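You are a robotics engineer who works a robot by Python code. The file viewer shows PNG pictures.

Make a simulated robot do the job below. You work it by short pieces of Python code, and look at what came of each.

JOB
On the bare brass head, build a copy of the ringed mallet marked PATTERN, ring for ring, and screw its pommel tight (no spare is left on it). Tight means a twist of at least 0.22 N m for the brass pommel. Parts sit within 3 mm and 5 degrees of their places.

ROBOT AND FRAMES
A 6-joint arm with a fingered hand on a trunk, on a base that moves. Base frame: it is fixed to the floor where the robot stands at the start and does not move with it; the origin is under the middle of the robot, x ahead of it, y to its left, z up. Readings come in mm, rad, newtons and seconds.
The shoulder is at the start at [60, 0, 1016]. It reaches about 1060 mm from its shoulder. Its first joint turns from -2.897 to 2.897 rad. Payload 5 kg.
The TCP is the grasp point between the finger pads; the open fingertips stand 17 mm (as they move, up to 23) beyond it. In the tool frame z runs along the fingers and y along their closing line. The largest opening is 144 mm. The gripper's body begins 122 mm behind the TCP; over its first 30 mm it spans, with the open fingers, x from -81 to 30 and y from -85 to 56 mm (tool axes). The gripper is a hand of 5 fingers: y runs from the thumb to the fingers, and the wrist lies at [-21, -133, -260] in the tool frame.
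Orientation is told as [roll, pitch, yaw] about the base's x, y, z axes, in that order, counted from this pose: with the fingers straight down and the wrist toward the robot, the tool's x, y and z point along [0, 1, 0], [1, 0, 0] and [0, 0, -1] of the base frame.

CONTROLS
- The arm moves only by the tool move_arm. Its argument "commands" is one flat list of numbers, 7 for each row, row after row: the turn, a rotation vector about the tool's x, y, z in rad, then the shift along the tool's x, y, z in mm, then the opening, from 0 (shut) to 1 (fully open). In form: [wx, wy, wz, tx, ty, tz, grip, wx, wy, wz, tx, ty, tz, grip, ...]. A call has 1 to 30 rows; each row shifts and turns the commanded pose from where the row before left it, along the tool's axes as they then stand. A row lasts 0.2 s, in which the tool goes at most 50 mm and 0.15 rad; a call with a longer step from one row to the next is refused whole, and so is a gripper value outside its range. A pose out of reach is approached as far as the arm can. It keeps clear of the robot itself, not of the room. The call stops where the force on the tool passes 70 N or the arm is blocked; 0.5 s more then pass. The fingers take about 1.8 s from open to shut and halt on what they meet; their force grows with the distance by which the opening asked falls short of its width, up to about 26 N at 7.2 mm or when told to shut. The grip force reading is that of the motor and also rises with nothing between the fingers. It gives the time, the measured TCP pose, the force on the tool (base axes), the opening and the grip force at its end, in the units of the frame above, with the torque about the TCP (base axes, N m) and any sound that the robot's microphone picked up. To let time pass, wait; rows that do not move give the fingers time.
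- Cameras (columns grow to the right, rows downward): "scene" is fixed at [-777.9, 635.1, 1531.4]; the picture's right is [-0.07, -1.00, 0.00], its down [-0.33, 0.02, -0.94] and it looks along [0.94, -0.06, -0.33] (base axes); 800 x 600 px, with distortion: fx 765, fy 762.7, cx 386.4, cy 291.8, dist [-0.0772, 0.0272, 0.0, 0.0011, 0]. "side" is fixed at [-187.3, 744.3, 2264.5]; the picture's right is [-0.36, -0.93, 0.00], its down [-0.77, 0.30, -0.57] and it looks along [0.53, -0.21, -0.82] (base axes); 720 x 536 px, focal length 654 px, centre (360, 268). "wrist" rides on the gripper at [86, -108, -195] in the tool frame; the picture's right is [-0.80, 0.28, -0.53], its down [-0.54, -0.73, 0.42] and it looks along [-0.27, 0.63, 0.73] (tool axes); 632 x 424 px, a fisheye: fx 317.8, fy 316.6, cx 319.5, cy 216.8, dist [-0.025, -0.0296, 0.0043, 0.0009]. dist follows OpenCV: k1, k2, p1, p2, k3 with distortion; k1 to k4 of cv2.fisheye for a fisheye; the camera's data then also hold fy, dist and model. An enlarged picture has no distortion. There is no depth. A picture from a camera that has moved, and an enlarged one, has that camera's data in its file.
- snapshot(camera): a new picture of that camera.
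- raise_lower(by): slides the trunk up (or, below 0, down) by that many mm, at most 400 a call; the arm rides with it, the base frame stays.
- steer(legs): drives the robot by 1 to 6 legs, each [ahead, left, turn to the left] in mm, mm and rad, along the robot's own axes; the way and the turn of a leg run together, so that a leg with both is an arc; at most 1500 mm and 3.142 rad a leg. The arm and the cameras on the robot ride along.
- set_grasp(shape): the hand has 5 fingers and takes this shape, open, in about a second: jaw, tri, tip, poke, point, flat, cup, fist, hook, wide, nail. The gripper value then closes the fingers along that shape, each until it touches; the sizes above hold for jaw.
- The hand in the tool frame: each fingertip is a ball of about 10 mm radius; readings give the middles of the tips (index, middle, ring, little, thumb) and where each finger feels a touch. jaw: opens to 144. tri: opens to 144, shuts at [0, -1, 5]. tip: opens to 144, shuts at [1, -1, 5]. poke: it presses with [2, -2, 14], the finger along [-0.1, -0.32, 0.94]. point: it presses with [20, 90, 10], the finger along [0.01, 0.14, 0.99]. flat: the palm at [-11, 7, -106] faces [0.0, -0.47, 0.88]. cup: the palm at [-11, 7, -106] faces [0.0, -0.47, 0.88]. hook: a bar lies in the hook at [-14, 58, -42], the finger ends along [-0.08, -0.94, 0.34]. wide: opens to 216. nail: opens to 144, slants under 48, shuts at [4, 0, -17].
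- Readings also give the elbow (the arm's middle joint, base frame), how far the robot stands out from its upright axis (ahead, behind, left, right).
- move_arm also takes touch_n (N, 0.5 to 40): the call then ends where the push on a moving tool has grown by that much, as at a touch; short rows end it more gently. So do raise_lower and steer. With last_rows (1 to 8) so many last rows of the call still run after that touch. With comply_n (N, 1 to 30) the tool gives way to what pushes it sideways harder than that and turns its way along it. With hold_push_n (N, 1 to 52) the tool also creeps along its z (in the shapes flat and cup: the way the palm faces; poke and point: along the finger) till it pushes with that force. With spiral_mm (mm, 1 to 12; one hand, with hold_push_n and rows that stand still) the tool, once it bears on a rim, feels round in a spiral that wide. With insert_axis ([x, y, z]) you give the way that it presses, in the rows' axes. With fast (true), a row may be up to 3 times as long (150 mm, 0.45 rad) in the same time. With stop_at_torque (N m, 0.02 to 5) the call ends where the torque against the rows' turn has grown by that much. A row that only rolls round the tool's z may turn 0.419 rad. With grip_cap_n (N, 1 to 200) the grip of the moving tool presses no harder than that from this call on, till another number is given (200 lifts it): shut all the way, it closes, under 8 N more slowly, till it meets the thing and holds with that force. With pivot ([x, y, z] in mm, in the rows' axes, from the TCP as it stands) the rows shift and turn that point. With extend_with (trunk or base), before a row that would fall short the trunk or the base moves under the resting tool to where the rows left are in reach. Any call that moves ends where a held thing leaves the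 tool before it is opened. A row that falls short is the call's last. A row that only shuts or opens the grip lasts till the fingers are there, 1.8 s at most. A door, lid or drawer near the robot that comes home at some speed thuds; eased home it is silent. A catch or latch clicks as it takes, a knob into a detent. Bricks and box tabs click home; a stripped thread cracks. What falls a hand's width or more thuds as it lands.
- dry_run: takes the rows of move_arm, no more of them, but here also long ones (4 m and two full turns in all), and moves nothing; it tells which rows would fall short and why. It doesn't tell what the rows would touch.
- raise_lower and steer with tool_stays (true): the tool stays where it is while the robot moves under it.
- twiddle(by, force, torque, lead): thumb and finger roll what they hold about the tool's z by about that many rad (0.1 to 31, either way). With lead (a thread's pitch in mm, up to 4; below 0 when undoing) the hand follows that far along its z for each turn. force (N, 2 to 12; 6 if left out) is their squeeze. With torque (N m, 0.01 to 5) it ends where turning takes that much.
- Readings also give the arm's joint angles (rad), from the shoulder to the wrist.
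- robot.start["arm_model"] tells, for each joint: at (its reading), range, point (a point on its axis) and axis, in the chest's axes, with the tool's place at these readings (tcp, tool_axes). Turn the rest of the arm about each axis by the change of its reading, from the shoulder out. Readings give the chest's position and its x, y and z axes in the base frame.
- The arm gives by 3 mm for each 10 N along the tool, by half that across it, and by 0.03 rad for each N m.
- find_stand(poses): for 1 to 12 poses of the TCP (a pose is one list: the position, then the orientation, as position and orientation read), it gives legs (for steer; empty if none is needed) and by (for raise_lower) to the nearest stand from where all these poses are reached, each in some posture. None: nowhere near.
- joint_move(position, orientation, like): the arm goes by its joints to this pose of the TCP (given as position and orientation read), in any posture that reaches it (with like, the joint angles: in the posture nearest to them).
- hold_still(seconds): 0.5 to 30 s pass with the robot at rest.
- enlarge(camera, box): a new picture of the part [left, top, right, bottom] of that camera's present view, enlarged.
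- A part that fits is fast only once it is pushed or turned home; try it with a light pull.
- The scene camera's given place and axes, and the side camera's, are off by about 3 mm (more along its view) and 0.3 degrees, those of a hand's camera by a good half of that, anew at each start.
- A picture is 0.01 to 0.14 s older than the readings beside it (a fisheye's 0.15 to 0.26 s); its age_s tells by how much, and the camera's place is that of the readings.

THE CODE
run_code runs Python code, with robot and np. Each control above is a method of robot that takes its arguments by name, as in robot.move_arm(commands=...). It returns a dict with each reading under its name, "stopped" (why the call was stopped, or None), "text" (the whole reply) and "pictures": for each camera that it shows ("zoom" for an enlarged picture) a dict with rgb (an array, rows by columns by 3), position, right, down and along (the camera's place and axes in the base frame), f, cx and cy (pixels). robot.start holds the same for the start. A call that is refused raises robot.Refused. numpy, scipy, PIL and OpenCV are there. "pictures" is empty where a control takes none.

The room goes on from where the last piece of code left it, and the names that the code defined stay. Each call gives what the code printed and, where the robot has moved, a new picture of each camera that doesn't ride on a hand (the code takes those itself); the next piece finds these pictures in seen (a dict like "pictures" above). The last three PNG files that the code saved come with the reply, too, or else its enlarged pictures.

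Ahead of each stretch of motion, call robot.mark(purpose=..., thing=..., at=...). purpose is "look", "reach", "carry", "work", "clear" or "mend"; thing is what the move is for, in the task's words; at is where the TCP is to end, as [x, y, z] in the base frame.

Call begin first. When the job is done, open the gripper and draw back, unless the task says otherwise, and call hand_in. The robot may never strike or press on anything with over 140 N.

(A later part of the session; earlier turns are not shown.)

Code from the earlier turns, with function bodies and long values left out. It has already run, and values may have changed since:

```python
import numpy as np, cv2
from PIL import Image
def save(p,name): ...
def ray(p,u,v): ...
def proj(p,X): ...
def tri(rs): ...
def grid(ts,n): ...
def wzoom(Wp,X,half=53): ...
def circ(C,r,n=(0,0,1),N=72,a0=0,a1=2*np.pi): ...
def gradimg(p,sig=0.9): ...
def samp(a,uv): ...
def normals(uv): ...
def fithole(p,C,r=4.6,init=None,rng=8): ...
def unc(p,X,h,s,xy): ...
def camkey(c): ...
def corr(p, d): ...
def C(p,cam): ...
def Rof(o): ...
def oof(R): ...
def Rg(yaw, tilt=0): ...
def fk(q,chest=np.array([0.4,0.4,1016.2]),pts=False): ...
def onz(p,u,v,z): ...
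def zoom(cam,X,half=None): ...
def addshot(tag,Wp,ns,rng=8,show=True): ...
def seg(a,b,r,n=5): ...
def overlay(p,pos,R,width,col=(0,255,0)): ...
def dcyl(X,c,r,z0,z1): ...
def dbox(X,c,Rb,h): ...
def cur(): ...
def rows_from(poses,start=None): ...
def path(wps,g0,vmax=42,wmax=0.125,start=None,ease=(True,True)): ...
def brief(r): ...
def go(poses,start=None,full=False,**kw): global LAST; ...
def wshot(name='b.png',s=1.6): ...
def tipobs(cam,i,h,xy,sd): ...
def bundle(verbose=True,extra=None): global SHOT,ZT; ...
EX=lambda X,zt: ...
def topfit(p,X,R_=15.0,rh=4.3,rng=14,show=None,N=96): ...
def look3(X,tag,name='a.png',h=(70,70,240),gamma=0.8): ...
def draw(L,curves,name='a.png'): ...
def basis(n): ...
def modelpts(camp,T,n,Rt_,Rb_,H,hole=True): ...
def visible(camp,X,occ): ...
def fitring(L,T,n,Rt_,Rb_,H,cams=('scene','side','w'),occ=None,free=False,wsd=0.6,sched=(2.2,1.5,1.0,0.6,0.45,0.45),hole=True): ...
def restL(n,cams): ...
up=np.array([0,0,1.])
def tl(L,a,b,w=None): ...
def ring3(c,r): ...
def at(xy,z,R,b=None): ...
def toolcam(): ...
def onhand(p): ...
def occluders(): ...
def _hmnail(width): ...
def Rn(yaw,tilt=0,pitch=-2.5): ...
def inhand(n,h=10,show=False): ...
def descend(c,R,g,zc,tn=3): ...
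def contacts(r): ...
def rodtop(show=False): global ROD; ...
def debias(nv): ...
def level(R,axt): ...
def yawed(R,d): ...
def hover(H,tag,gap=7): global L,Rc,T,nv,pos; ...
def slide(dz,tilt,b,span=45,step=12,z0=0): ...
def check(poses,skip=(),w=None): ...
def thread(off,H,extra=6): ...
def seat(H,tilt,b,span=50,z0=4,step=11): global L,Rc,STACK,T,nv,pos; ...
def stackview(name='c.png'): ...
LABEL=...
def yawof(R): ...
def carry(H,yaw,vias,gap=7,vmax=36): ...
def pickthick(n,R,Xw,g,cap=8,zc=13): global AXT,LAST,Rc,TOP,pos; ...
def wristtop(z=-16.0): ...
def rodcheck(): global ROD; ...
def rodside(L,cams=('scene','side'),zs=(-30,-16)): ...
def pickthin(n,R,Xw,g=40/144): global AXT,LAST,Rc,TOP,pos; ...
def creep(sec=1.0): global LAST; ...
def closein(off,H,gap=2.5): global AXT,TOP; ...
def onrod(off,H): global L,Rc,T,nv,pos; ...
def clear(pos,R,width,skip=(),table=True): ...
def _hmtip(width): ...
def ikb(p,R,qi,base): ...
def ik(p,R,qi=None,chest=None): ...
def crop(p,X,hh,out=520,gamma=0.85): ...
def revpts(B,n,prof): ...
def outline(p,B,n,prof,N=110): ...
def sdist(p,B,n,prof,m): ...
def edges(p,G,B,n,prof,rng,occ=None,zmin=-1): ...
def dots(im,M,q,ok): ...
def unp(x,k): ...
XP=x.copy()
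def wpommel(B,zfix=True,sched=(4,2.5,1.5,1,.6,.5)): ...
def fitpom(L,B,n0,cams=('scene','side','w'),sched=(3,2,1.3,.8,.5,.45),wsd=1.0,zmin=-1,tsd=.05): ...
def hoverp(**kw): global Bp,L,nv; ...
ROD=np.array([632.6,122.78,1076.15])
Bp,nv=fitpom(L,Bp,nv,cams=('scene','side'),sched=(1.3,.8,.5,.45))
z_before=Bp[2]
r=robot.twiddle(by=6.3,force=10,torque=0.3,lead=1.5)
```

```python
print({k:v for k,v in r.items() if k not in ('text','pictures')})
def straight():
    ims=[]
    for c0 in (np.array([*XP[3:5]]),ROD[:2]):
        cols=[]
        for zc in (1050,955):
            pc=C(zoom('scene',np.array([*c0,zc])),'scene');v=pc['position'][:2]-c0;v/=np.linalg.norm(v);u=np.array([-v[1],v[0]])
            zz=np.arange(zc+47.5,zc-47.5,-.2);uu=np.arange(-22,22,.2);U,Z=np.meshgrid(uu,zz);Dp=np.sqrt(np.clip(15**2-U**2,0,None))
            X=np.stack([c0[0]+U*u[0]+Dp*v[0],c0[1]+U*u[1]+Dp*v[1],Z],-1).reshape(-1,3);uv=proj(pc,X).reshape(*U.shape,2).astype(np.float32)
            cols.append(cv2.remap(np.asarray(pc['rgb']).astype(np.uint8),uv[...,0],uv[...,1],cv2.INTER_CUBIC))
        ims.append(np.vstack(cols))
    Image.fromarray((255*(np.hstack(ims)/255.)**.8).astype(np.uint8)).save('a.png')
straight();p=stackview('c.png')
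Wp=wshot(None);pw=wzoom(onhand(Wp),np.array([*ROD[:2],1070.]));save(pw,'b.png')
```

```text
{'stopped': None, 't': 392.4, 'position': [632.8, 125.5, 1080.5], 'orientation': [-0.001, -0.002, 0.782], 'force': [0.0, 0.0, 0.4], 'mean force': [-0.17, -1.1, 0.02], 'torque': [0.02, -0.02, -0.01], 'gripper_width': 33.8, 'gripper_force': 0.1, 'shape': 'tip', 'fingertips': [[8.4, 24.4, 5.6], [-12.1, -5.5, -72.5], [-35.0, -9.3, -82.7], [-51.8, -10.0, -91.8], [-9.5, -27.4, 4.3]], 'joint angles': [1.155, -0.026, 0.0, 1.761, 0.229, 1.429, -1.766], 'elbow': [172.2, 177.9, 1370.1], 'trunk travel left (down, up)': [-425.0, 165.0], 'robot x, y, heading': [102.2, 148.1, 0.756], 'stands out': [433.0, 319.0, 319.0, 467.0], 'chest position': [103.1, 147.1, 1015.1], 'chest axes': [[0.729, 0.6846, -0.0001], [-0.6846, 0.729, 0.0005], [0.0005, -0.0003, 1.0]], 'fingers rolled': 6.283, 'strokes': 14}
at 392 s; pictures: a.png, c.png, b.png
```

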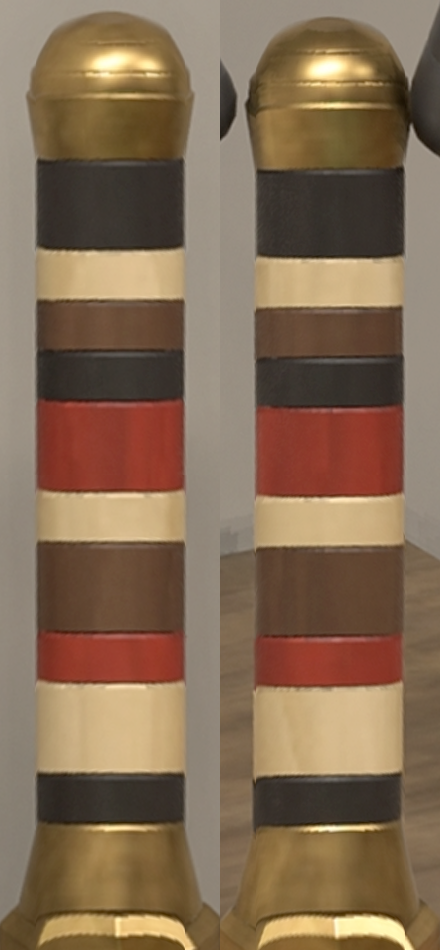

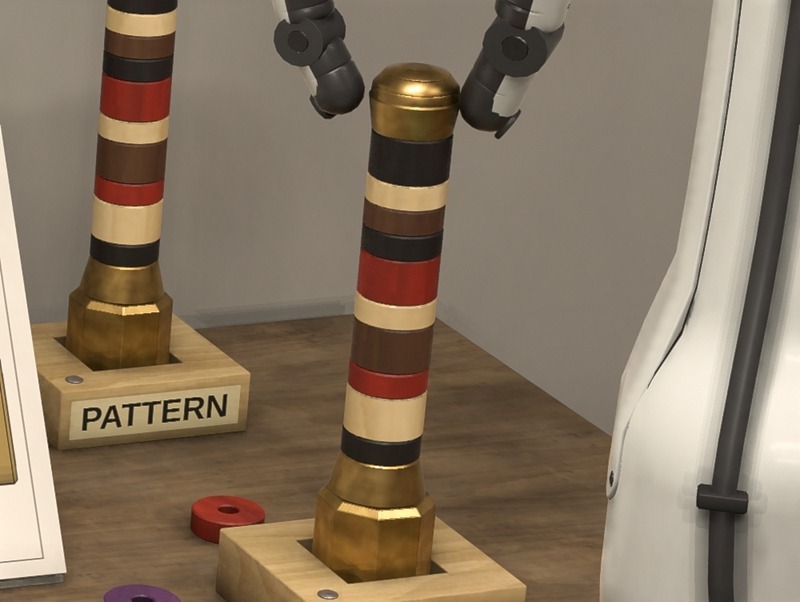

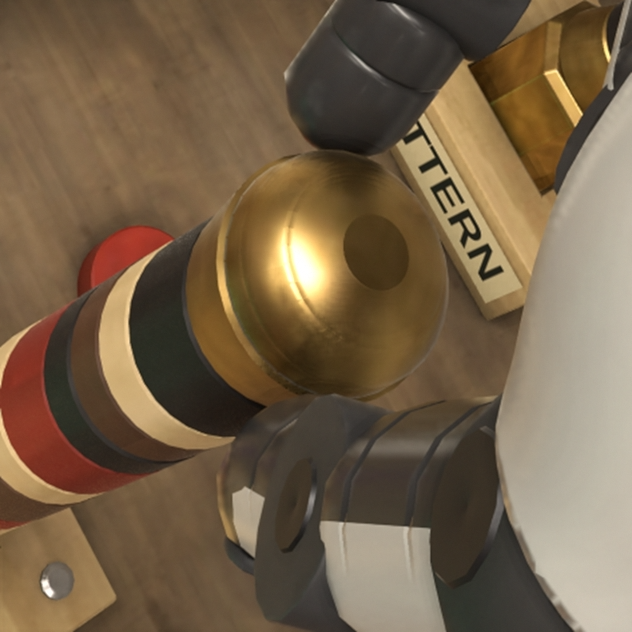

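```python
Xw=wpommel(np.array([*ROD[:2],1063.0]),sched=(2.5,1.5,1,.6,.5))
pos,Rc=cur()
L=look3(np.array([*ROD[:2],1071.]),'hp',h=(80,80,240));Bp,nv=fitpom(L,np.array([*ROD[:2],1063.0]),up,cams=('scene','side'),sched=(1.3,.8,.5,.45),zmin=1.5,tsd=.003)
print(((Bp-pos)@Rc).round(1))
```

```text
pommel base [ 634.1  124.5 1063. ] in tool [-1.6  0.2 17.5] 49 1.3
base [ 631.97  123.25 1063.38] lean deg [ 0.03 -0.01] wrist off [0. 0. 0.] [57, 58] 0.46
[-1.  -2.2 17.1]
at 392 s; pictures: b.png, a.png
```

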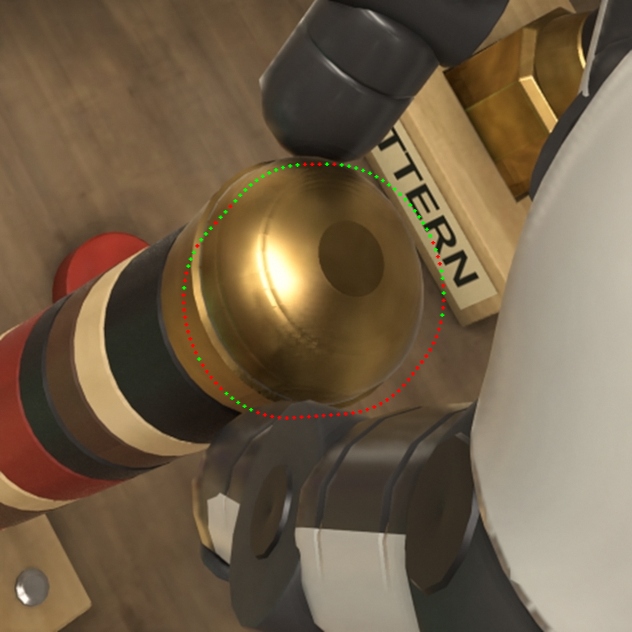

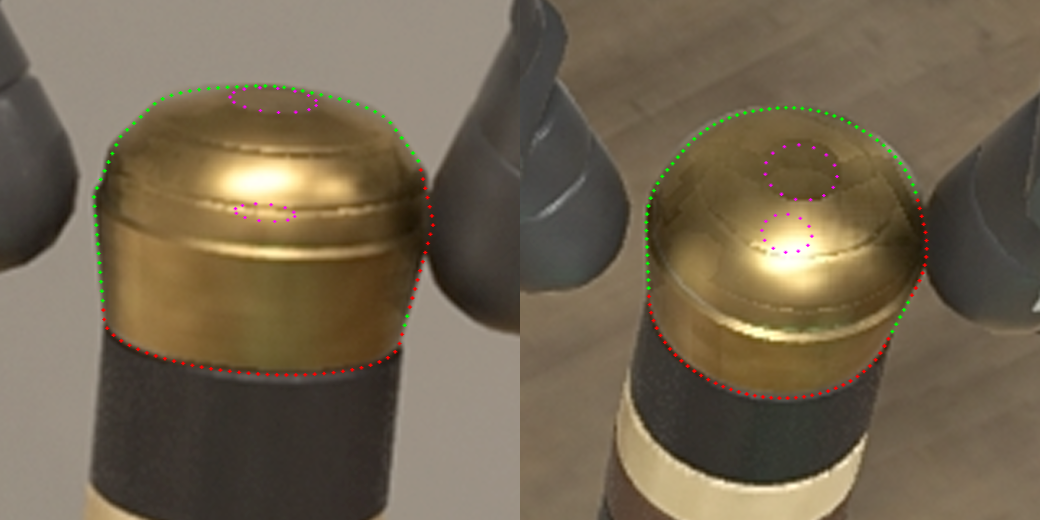

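```python
robot.mark(purpose='work',thing=LABEL['pommel'],at=[632.8,125.0,1080.5])
r=robot.move_arm(commands=[0,0,0,0,0,0,0.0]*3,grip_cap_n=200);LAST=r;brief(r);contacts(r)
t0=np.array(r['torque']);y0=yawof(cur()[1])
if r.get('touch') and r['touch'][0] is not None and r['touch'][4] is not None:
    pv=(np.array(r['touch'][0])+np.array(r['touch'][4]))/2;print('pivot',pv)
    r=robot.move_arm(commands=[0,0,0.03,0,0,0,0.0]*24,pivot=[float(pv[0]),float(pv[1])+1.0,5.0],stop_at_torque=0.3);LAST=r;print(r['text']);contacts(r)
    print('turned deg',round(y0-yawof(cur()[1]),1))
    p=stackview('c.png')
```

```text
{'t': 393.9, 'stopped': None, 'position': [633.1, 125.0, 1081.9], 'orientation': [0.001, 0.001, 0.784], 'force': [0.7, -1.0, -0.1], 'torque': [0.01, -0.03, 0.05], 'gripper_width': 25.9, 'gripper_force': 14.4}
  index [1.0, 20.2, 6.2] thumb [-1.1, -27.3, 3.8] {'touch': [[1.8, 13.9, 5.0], None, None, None, [1.1, -20.5, 2.7]]}
  finger 0 ball h 215.8 touch-ball (tool) [ 0.8 -6.3 -1.2] below by deg -10.8
  finger 4 ball h 218.2 touch-ball (tool) [ 2.2  6.8 -1.1] below by deg -8.7
pivot [ 1.45 -3.3   3.85]
t: 399.0
position: [632.8, 123.3, 1079.4]
orientation: [0.004, -0.001, 0.365]
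force: [1.3, -1.4, 0.5]
torque: [0.04, -0.05, 0.3]
gripper_width: 24.9
gripper_force: 25.8
shape: tip
fingertips: [[1.4, 19.0, 5.0], [-12.4, -3.8, -84.2], [-35.5, -6.1, -93.1], [-52.4, -6.3, -100.2], [-1.7, -25.4, 4.1]]
touch: [[0.5, 13.3, 4.6], -, -, -, [-1.6, -18.1, 2.9]]
joint angles: [1.101, -0.164, 0.0, 1.906, 0.209, 1.11, -1.22]
elbow: [127.0, 194.2, 1369.3]
joints allow a turn about the tool's z of: [2.793, -1.396]
trunk travel left (down, up): [-425.0, 165.0]
robot x, y, heading: [102.2, 148.1, 0.756]
stands out: [430.0, 319.0, 319.0, 475.0]
chest position: [103.2, 147.1, 1015.1]
chest axes: [[0.7289, 0.6846, -0.0002], [-0.6846, 0.7289, 0.0006], [0.0005, -0.0003, 1.0]]
stopped in row 15: the torque grew by the amount asked; the commanded pose is now the measured one
  finger 0 ball h 214.5 touch-ball (tool) [-0.9 -5.7 -0.4] below by deg -3.9
  finger 4 ball h 215.4 touch-ball (tool) [ 0.1  7.3 -1.2] below by deg -9.4
turned deg 24.0
at 399 s; pictures: scene, side, c.png
```

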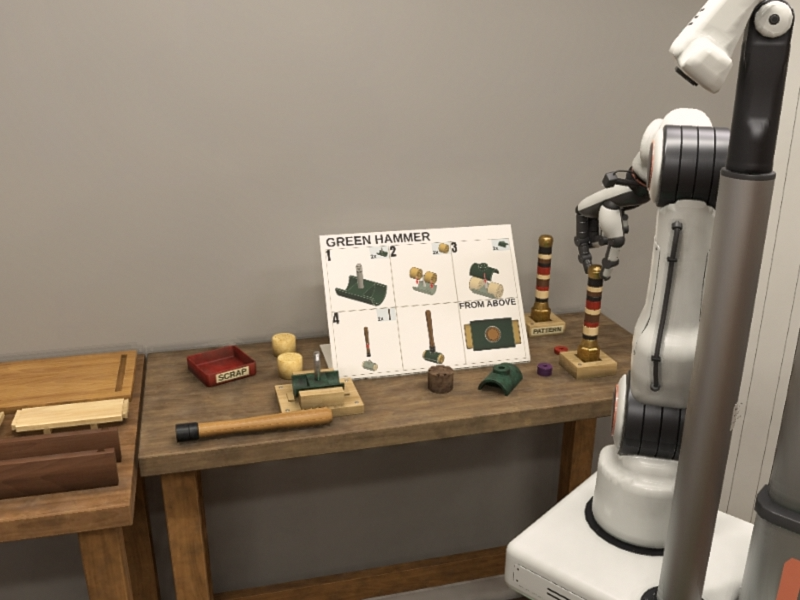

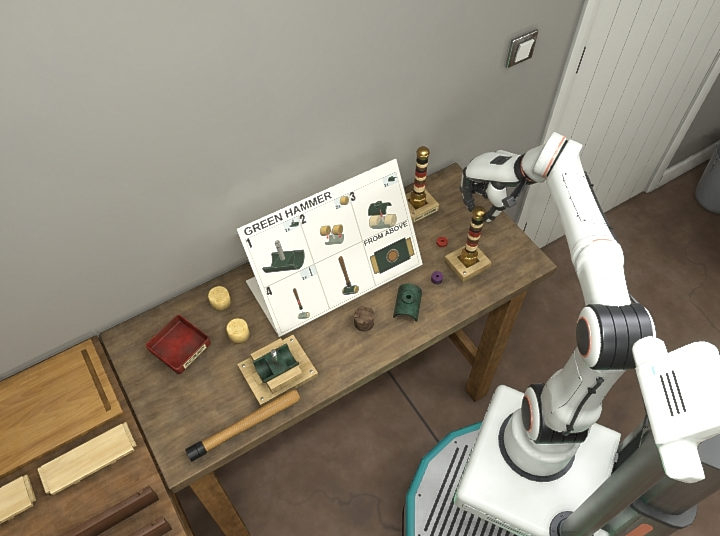

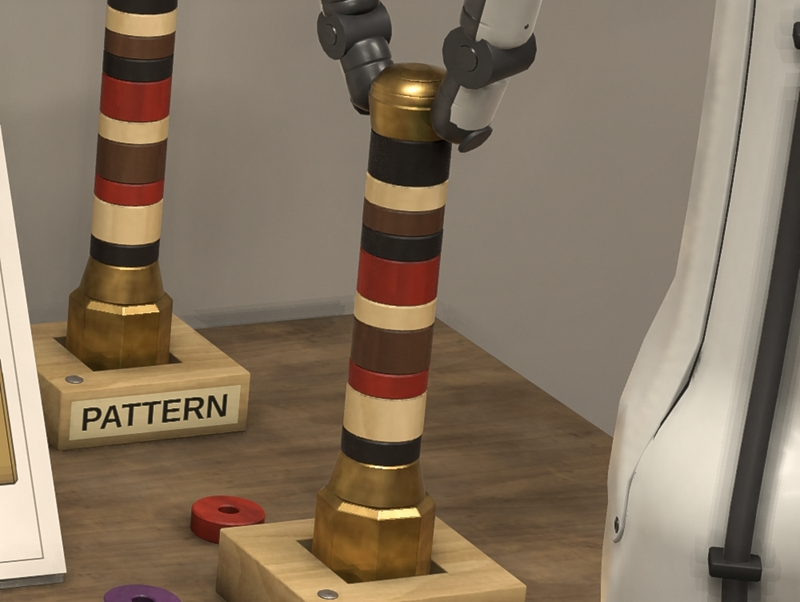

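```python
pos,Rc=cur();end=pos+[-90,-30,110]
robot.mark(purpose='clear',thing=LABEL['pommel'],at=end.round(1).tolist())
r=go([(pos,Rc,0.36)]);print(r.get('touch'))
if not r.get('touch') or all(t is None for t in r['touch']):
    ps=path([(pos+[0,0,40],Rc,0.5),(end,Rc,0.8)],0.36,vmax=36)
    if check(ps,skip=['rod','stack'])>10:
        r=go(ps)
straight();p=stackview('c.png')
pc=zoom('side',np.array([735,145,985.]),half=100);save(pc,'b.png')
```

```text
{'t': 400.7, 'stopped': None, 'position': [632.9, 123.5, 1079.5], 'orientation': [0.003, 0.0, 0.358], 'force': [-0.4, 0.1, 0.1], 'torque': [-0.01, 0.01, -0.02], 'gripper_width': 52.3, 'gripper_force': 0.0}
  index [-0.5, 35.9, 6.3] thumb [0.3, -37.6, 4.2] {}
  off target [0.1 0.2 0.1] [-0.07  0.03 -0.4 ]
None
7 rows; clear [(142.9, 'board'), (152.6, 'head'), (156.5, 'ppommel'), (165.2, 'pattern'), (180.3, 'block')] max dq 0.09 ikerr 0.0 min|q6| 1.14 q [ 1.28 -0.33  0.    1.79  0.06  1.53 -1.38] end width 115
{'t': 402.6, 'stopped': None, 'position': [543.0, 94.9, 1190.8], 'orientation': [0.001, -0.005, 0.366], 'force': [0.7, -0.1, 0.1], 'torque': [-0.02, -0.01, -0.03], 'gripper_width': 113.3, 'gripper_force': 0.1}
  index [-0.7, 66.0, 6.0] thumb [-0.7, -67.8, 4.2] {}
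  off target [0.2 1.6 1.4] [-0.08 -0.28  0.06]
at 403 s; pictures: scene, side, a.png, c.png, b.png
```

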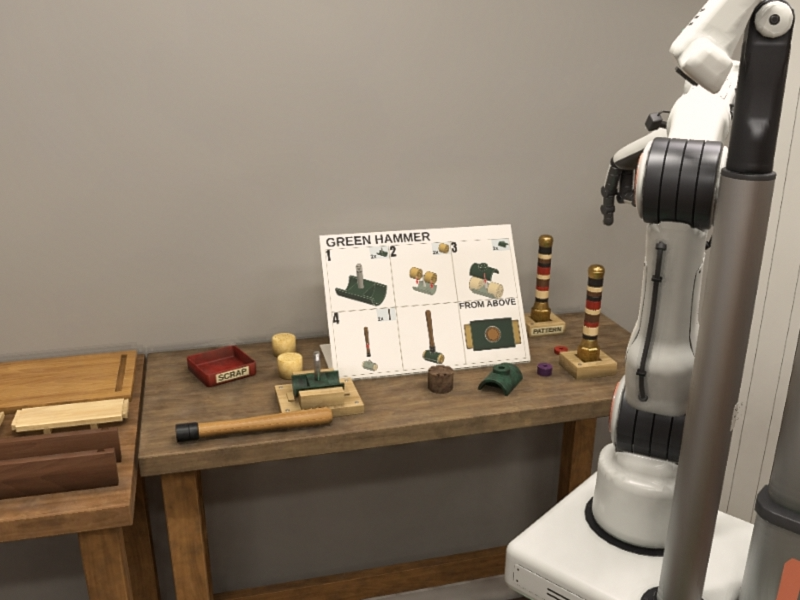

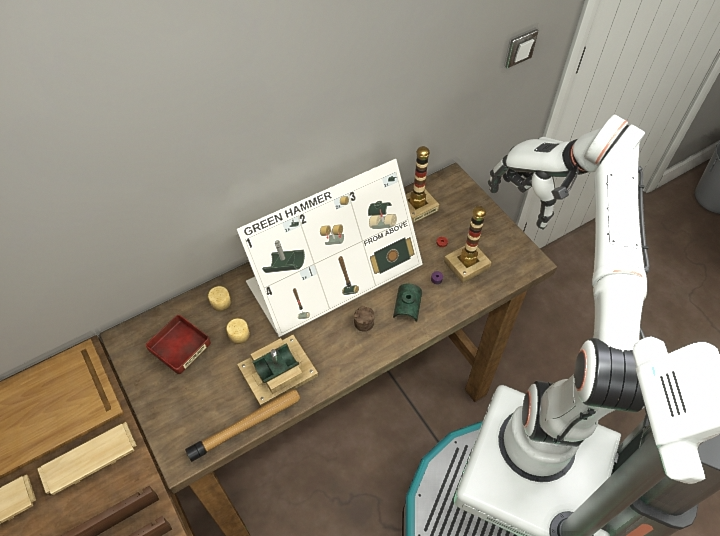

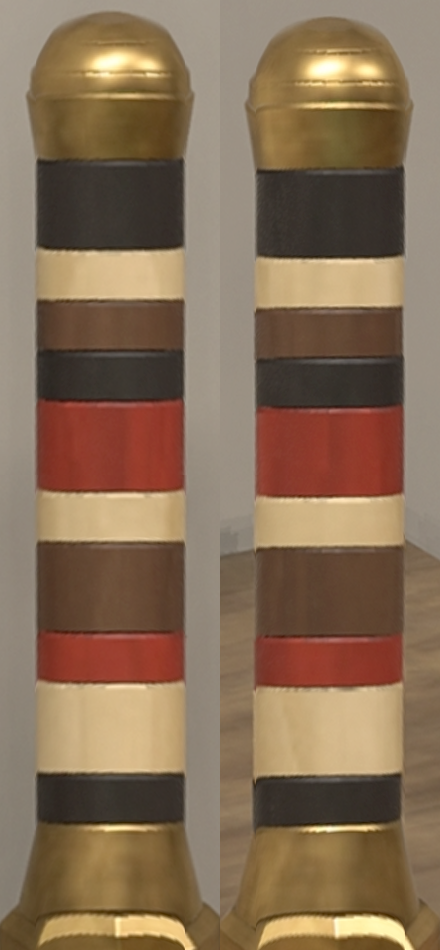

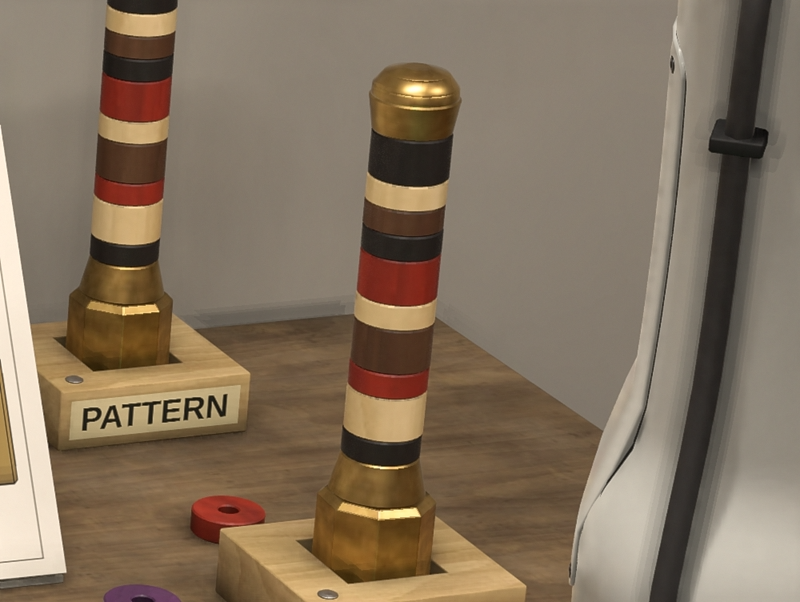

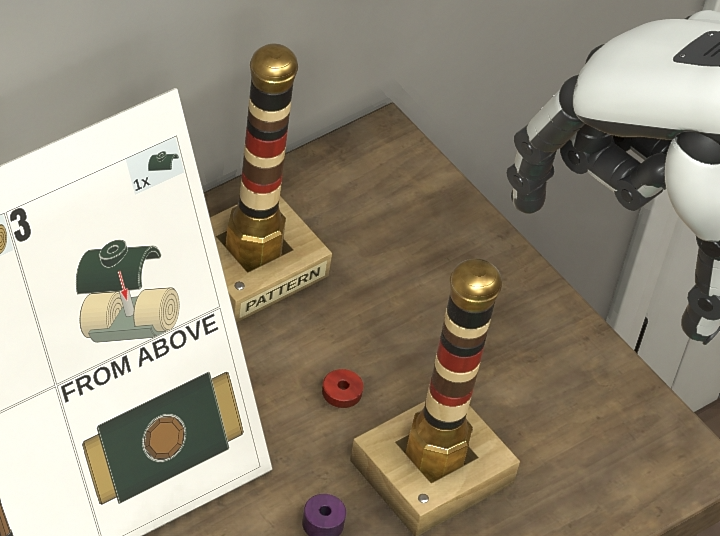

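```python
a=np.asarray(robot.start['pictures']['side']['rgb']).astype(np.uint8);b=np.asarray(robot.snapshot(camera='side')['pictures']['side']['rgb']).astype(np.uint8)
f=lambda im:cv2.resize(im[130:500,90:570],None,fx=1.7,fy=1.7,interpolation=cv2.INTER_CUBIC)
Image.fromarray(np.hstack([f(a),f(b)])).save('a.png')
L=look3(np.array([*ROD[:2],1071.]),'hp',h=(80,80,240))
_o=occluders;Bp,nv=fitpom(L,np.array([*ROD[:2],1063.2]),up,cams=('scene','side'),sched=(1.3,.8,.5,.45),zmin=1.5,tsd=.02)
Image.open('a.png').save('b.png');Image.fromarray(np.hstack([f(a),f(b)])).save('a.png')
print('pommel base z: copy',Bp[2].round(1),'pattern',XP[5].round(1))
```

```text
base [ 631.74  123.19 1063.43] lean deg [1.91 0.26] wrist off [0. 0. 0.] [74, 69] 0.47
pommel base z: copy 1063.4 pattern 1065.1
at 403 s; pictures: b.png, a.png
```

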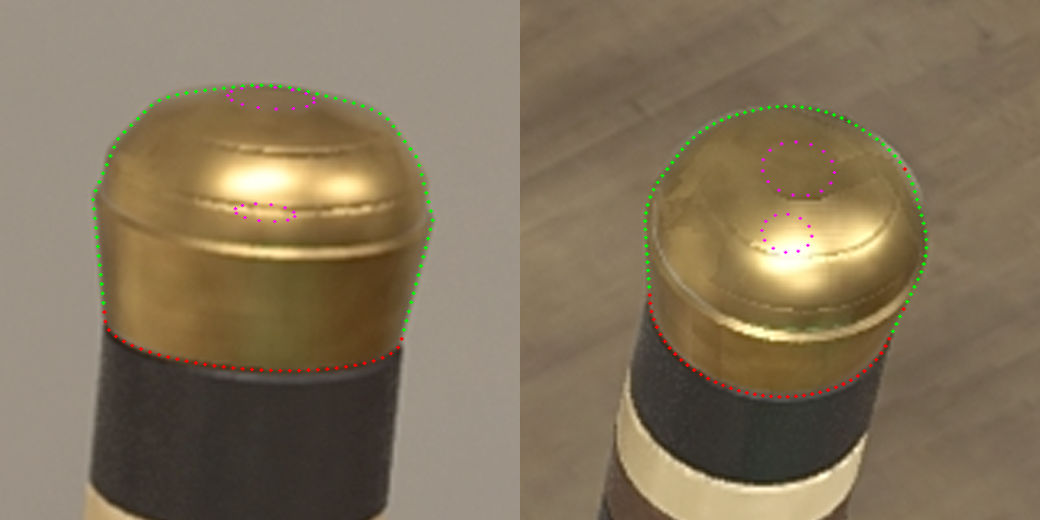

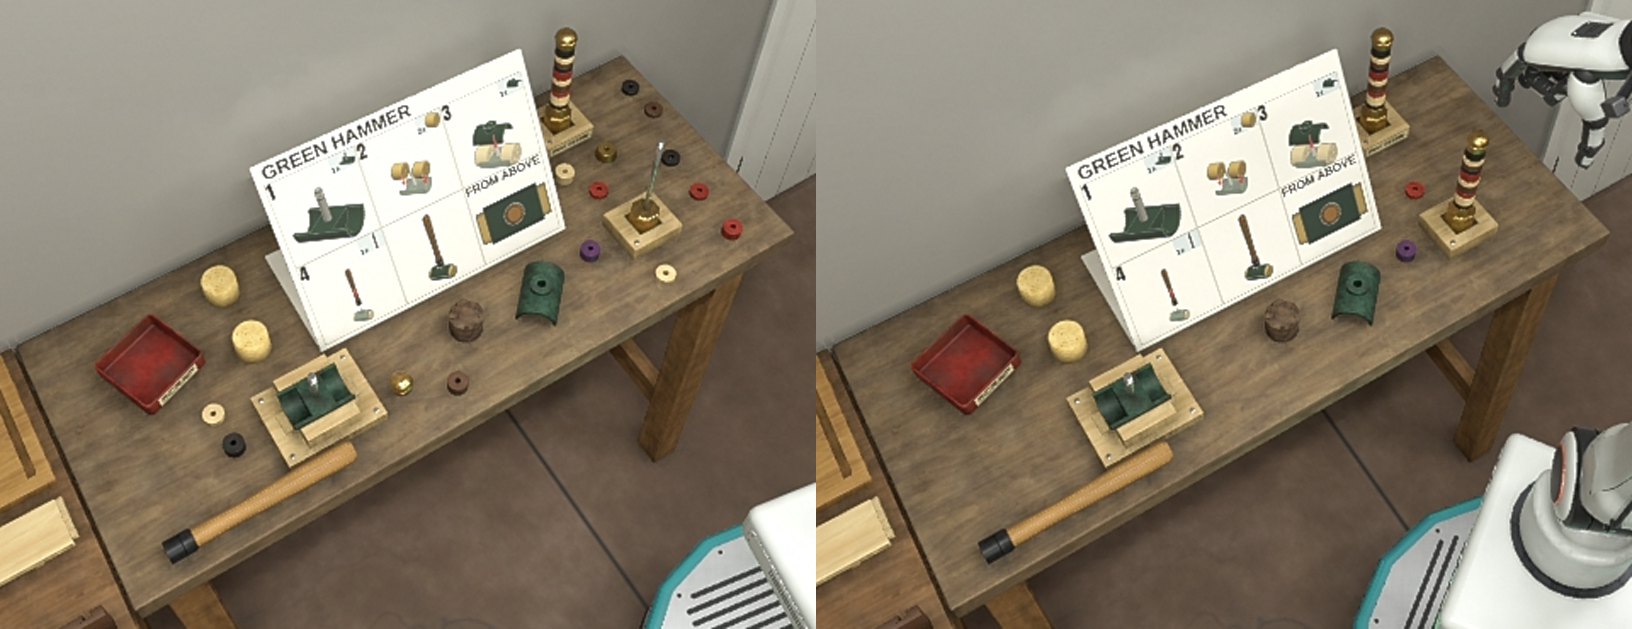

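Request:
hand_in()

```text
Handed in.
```

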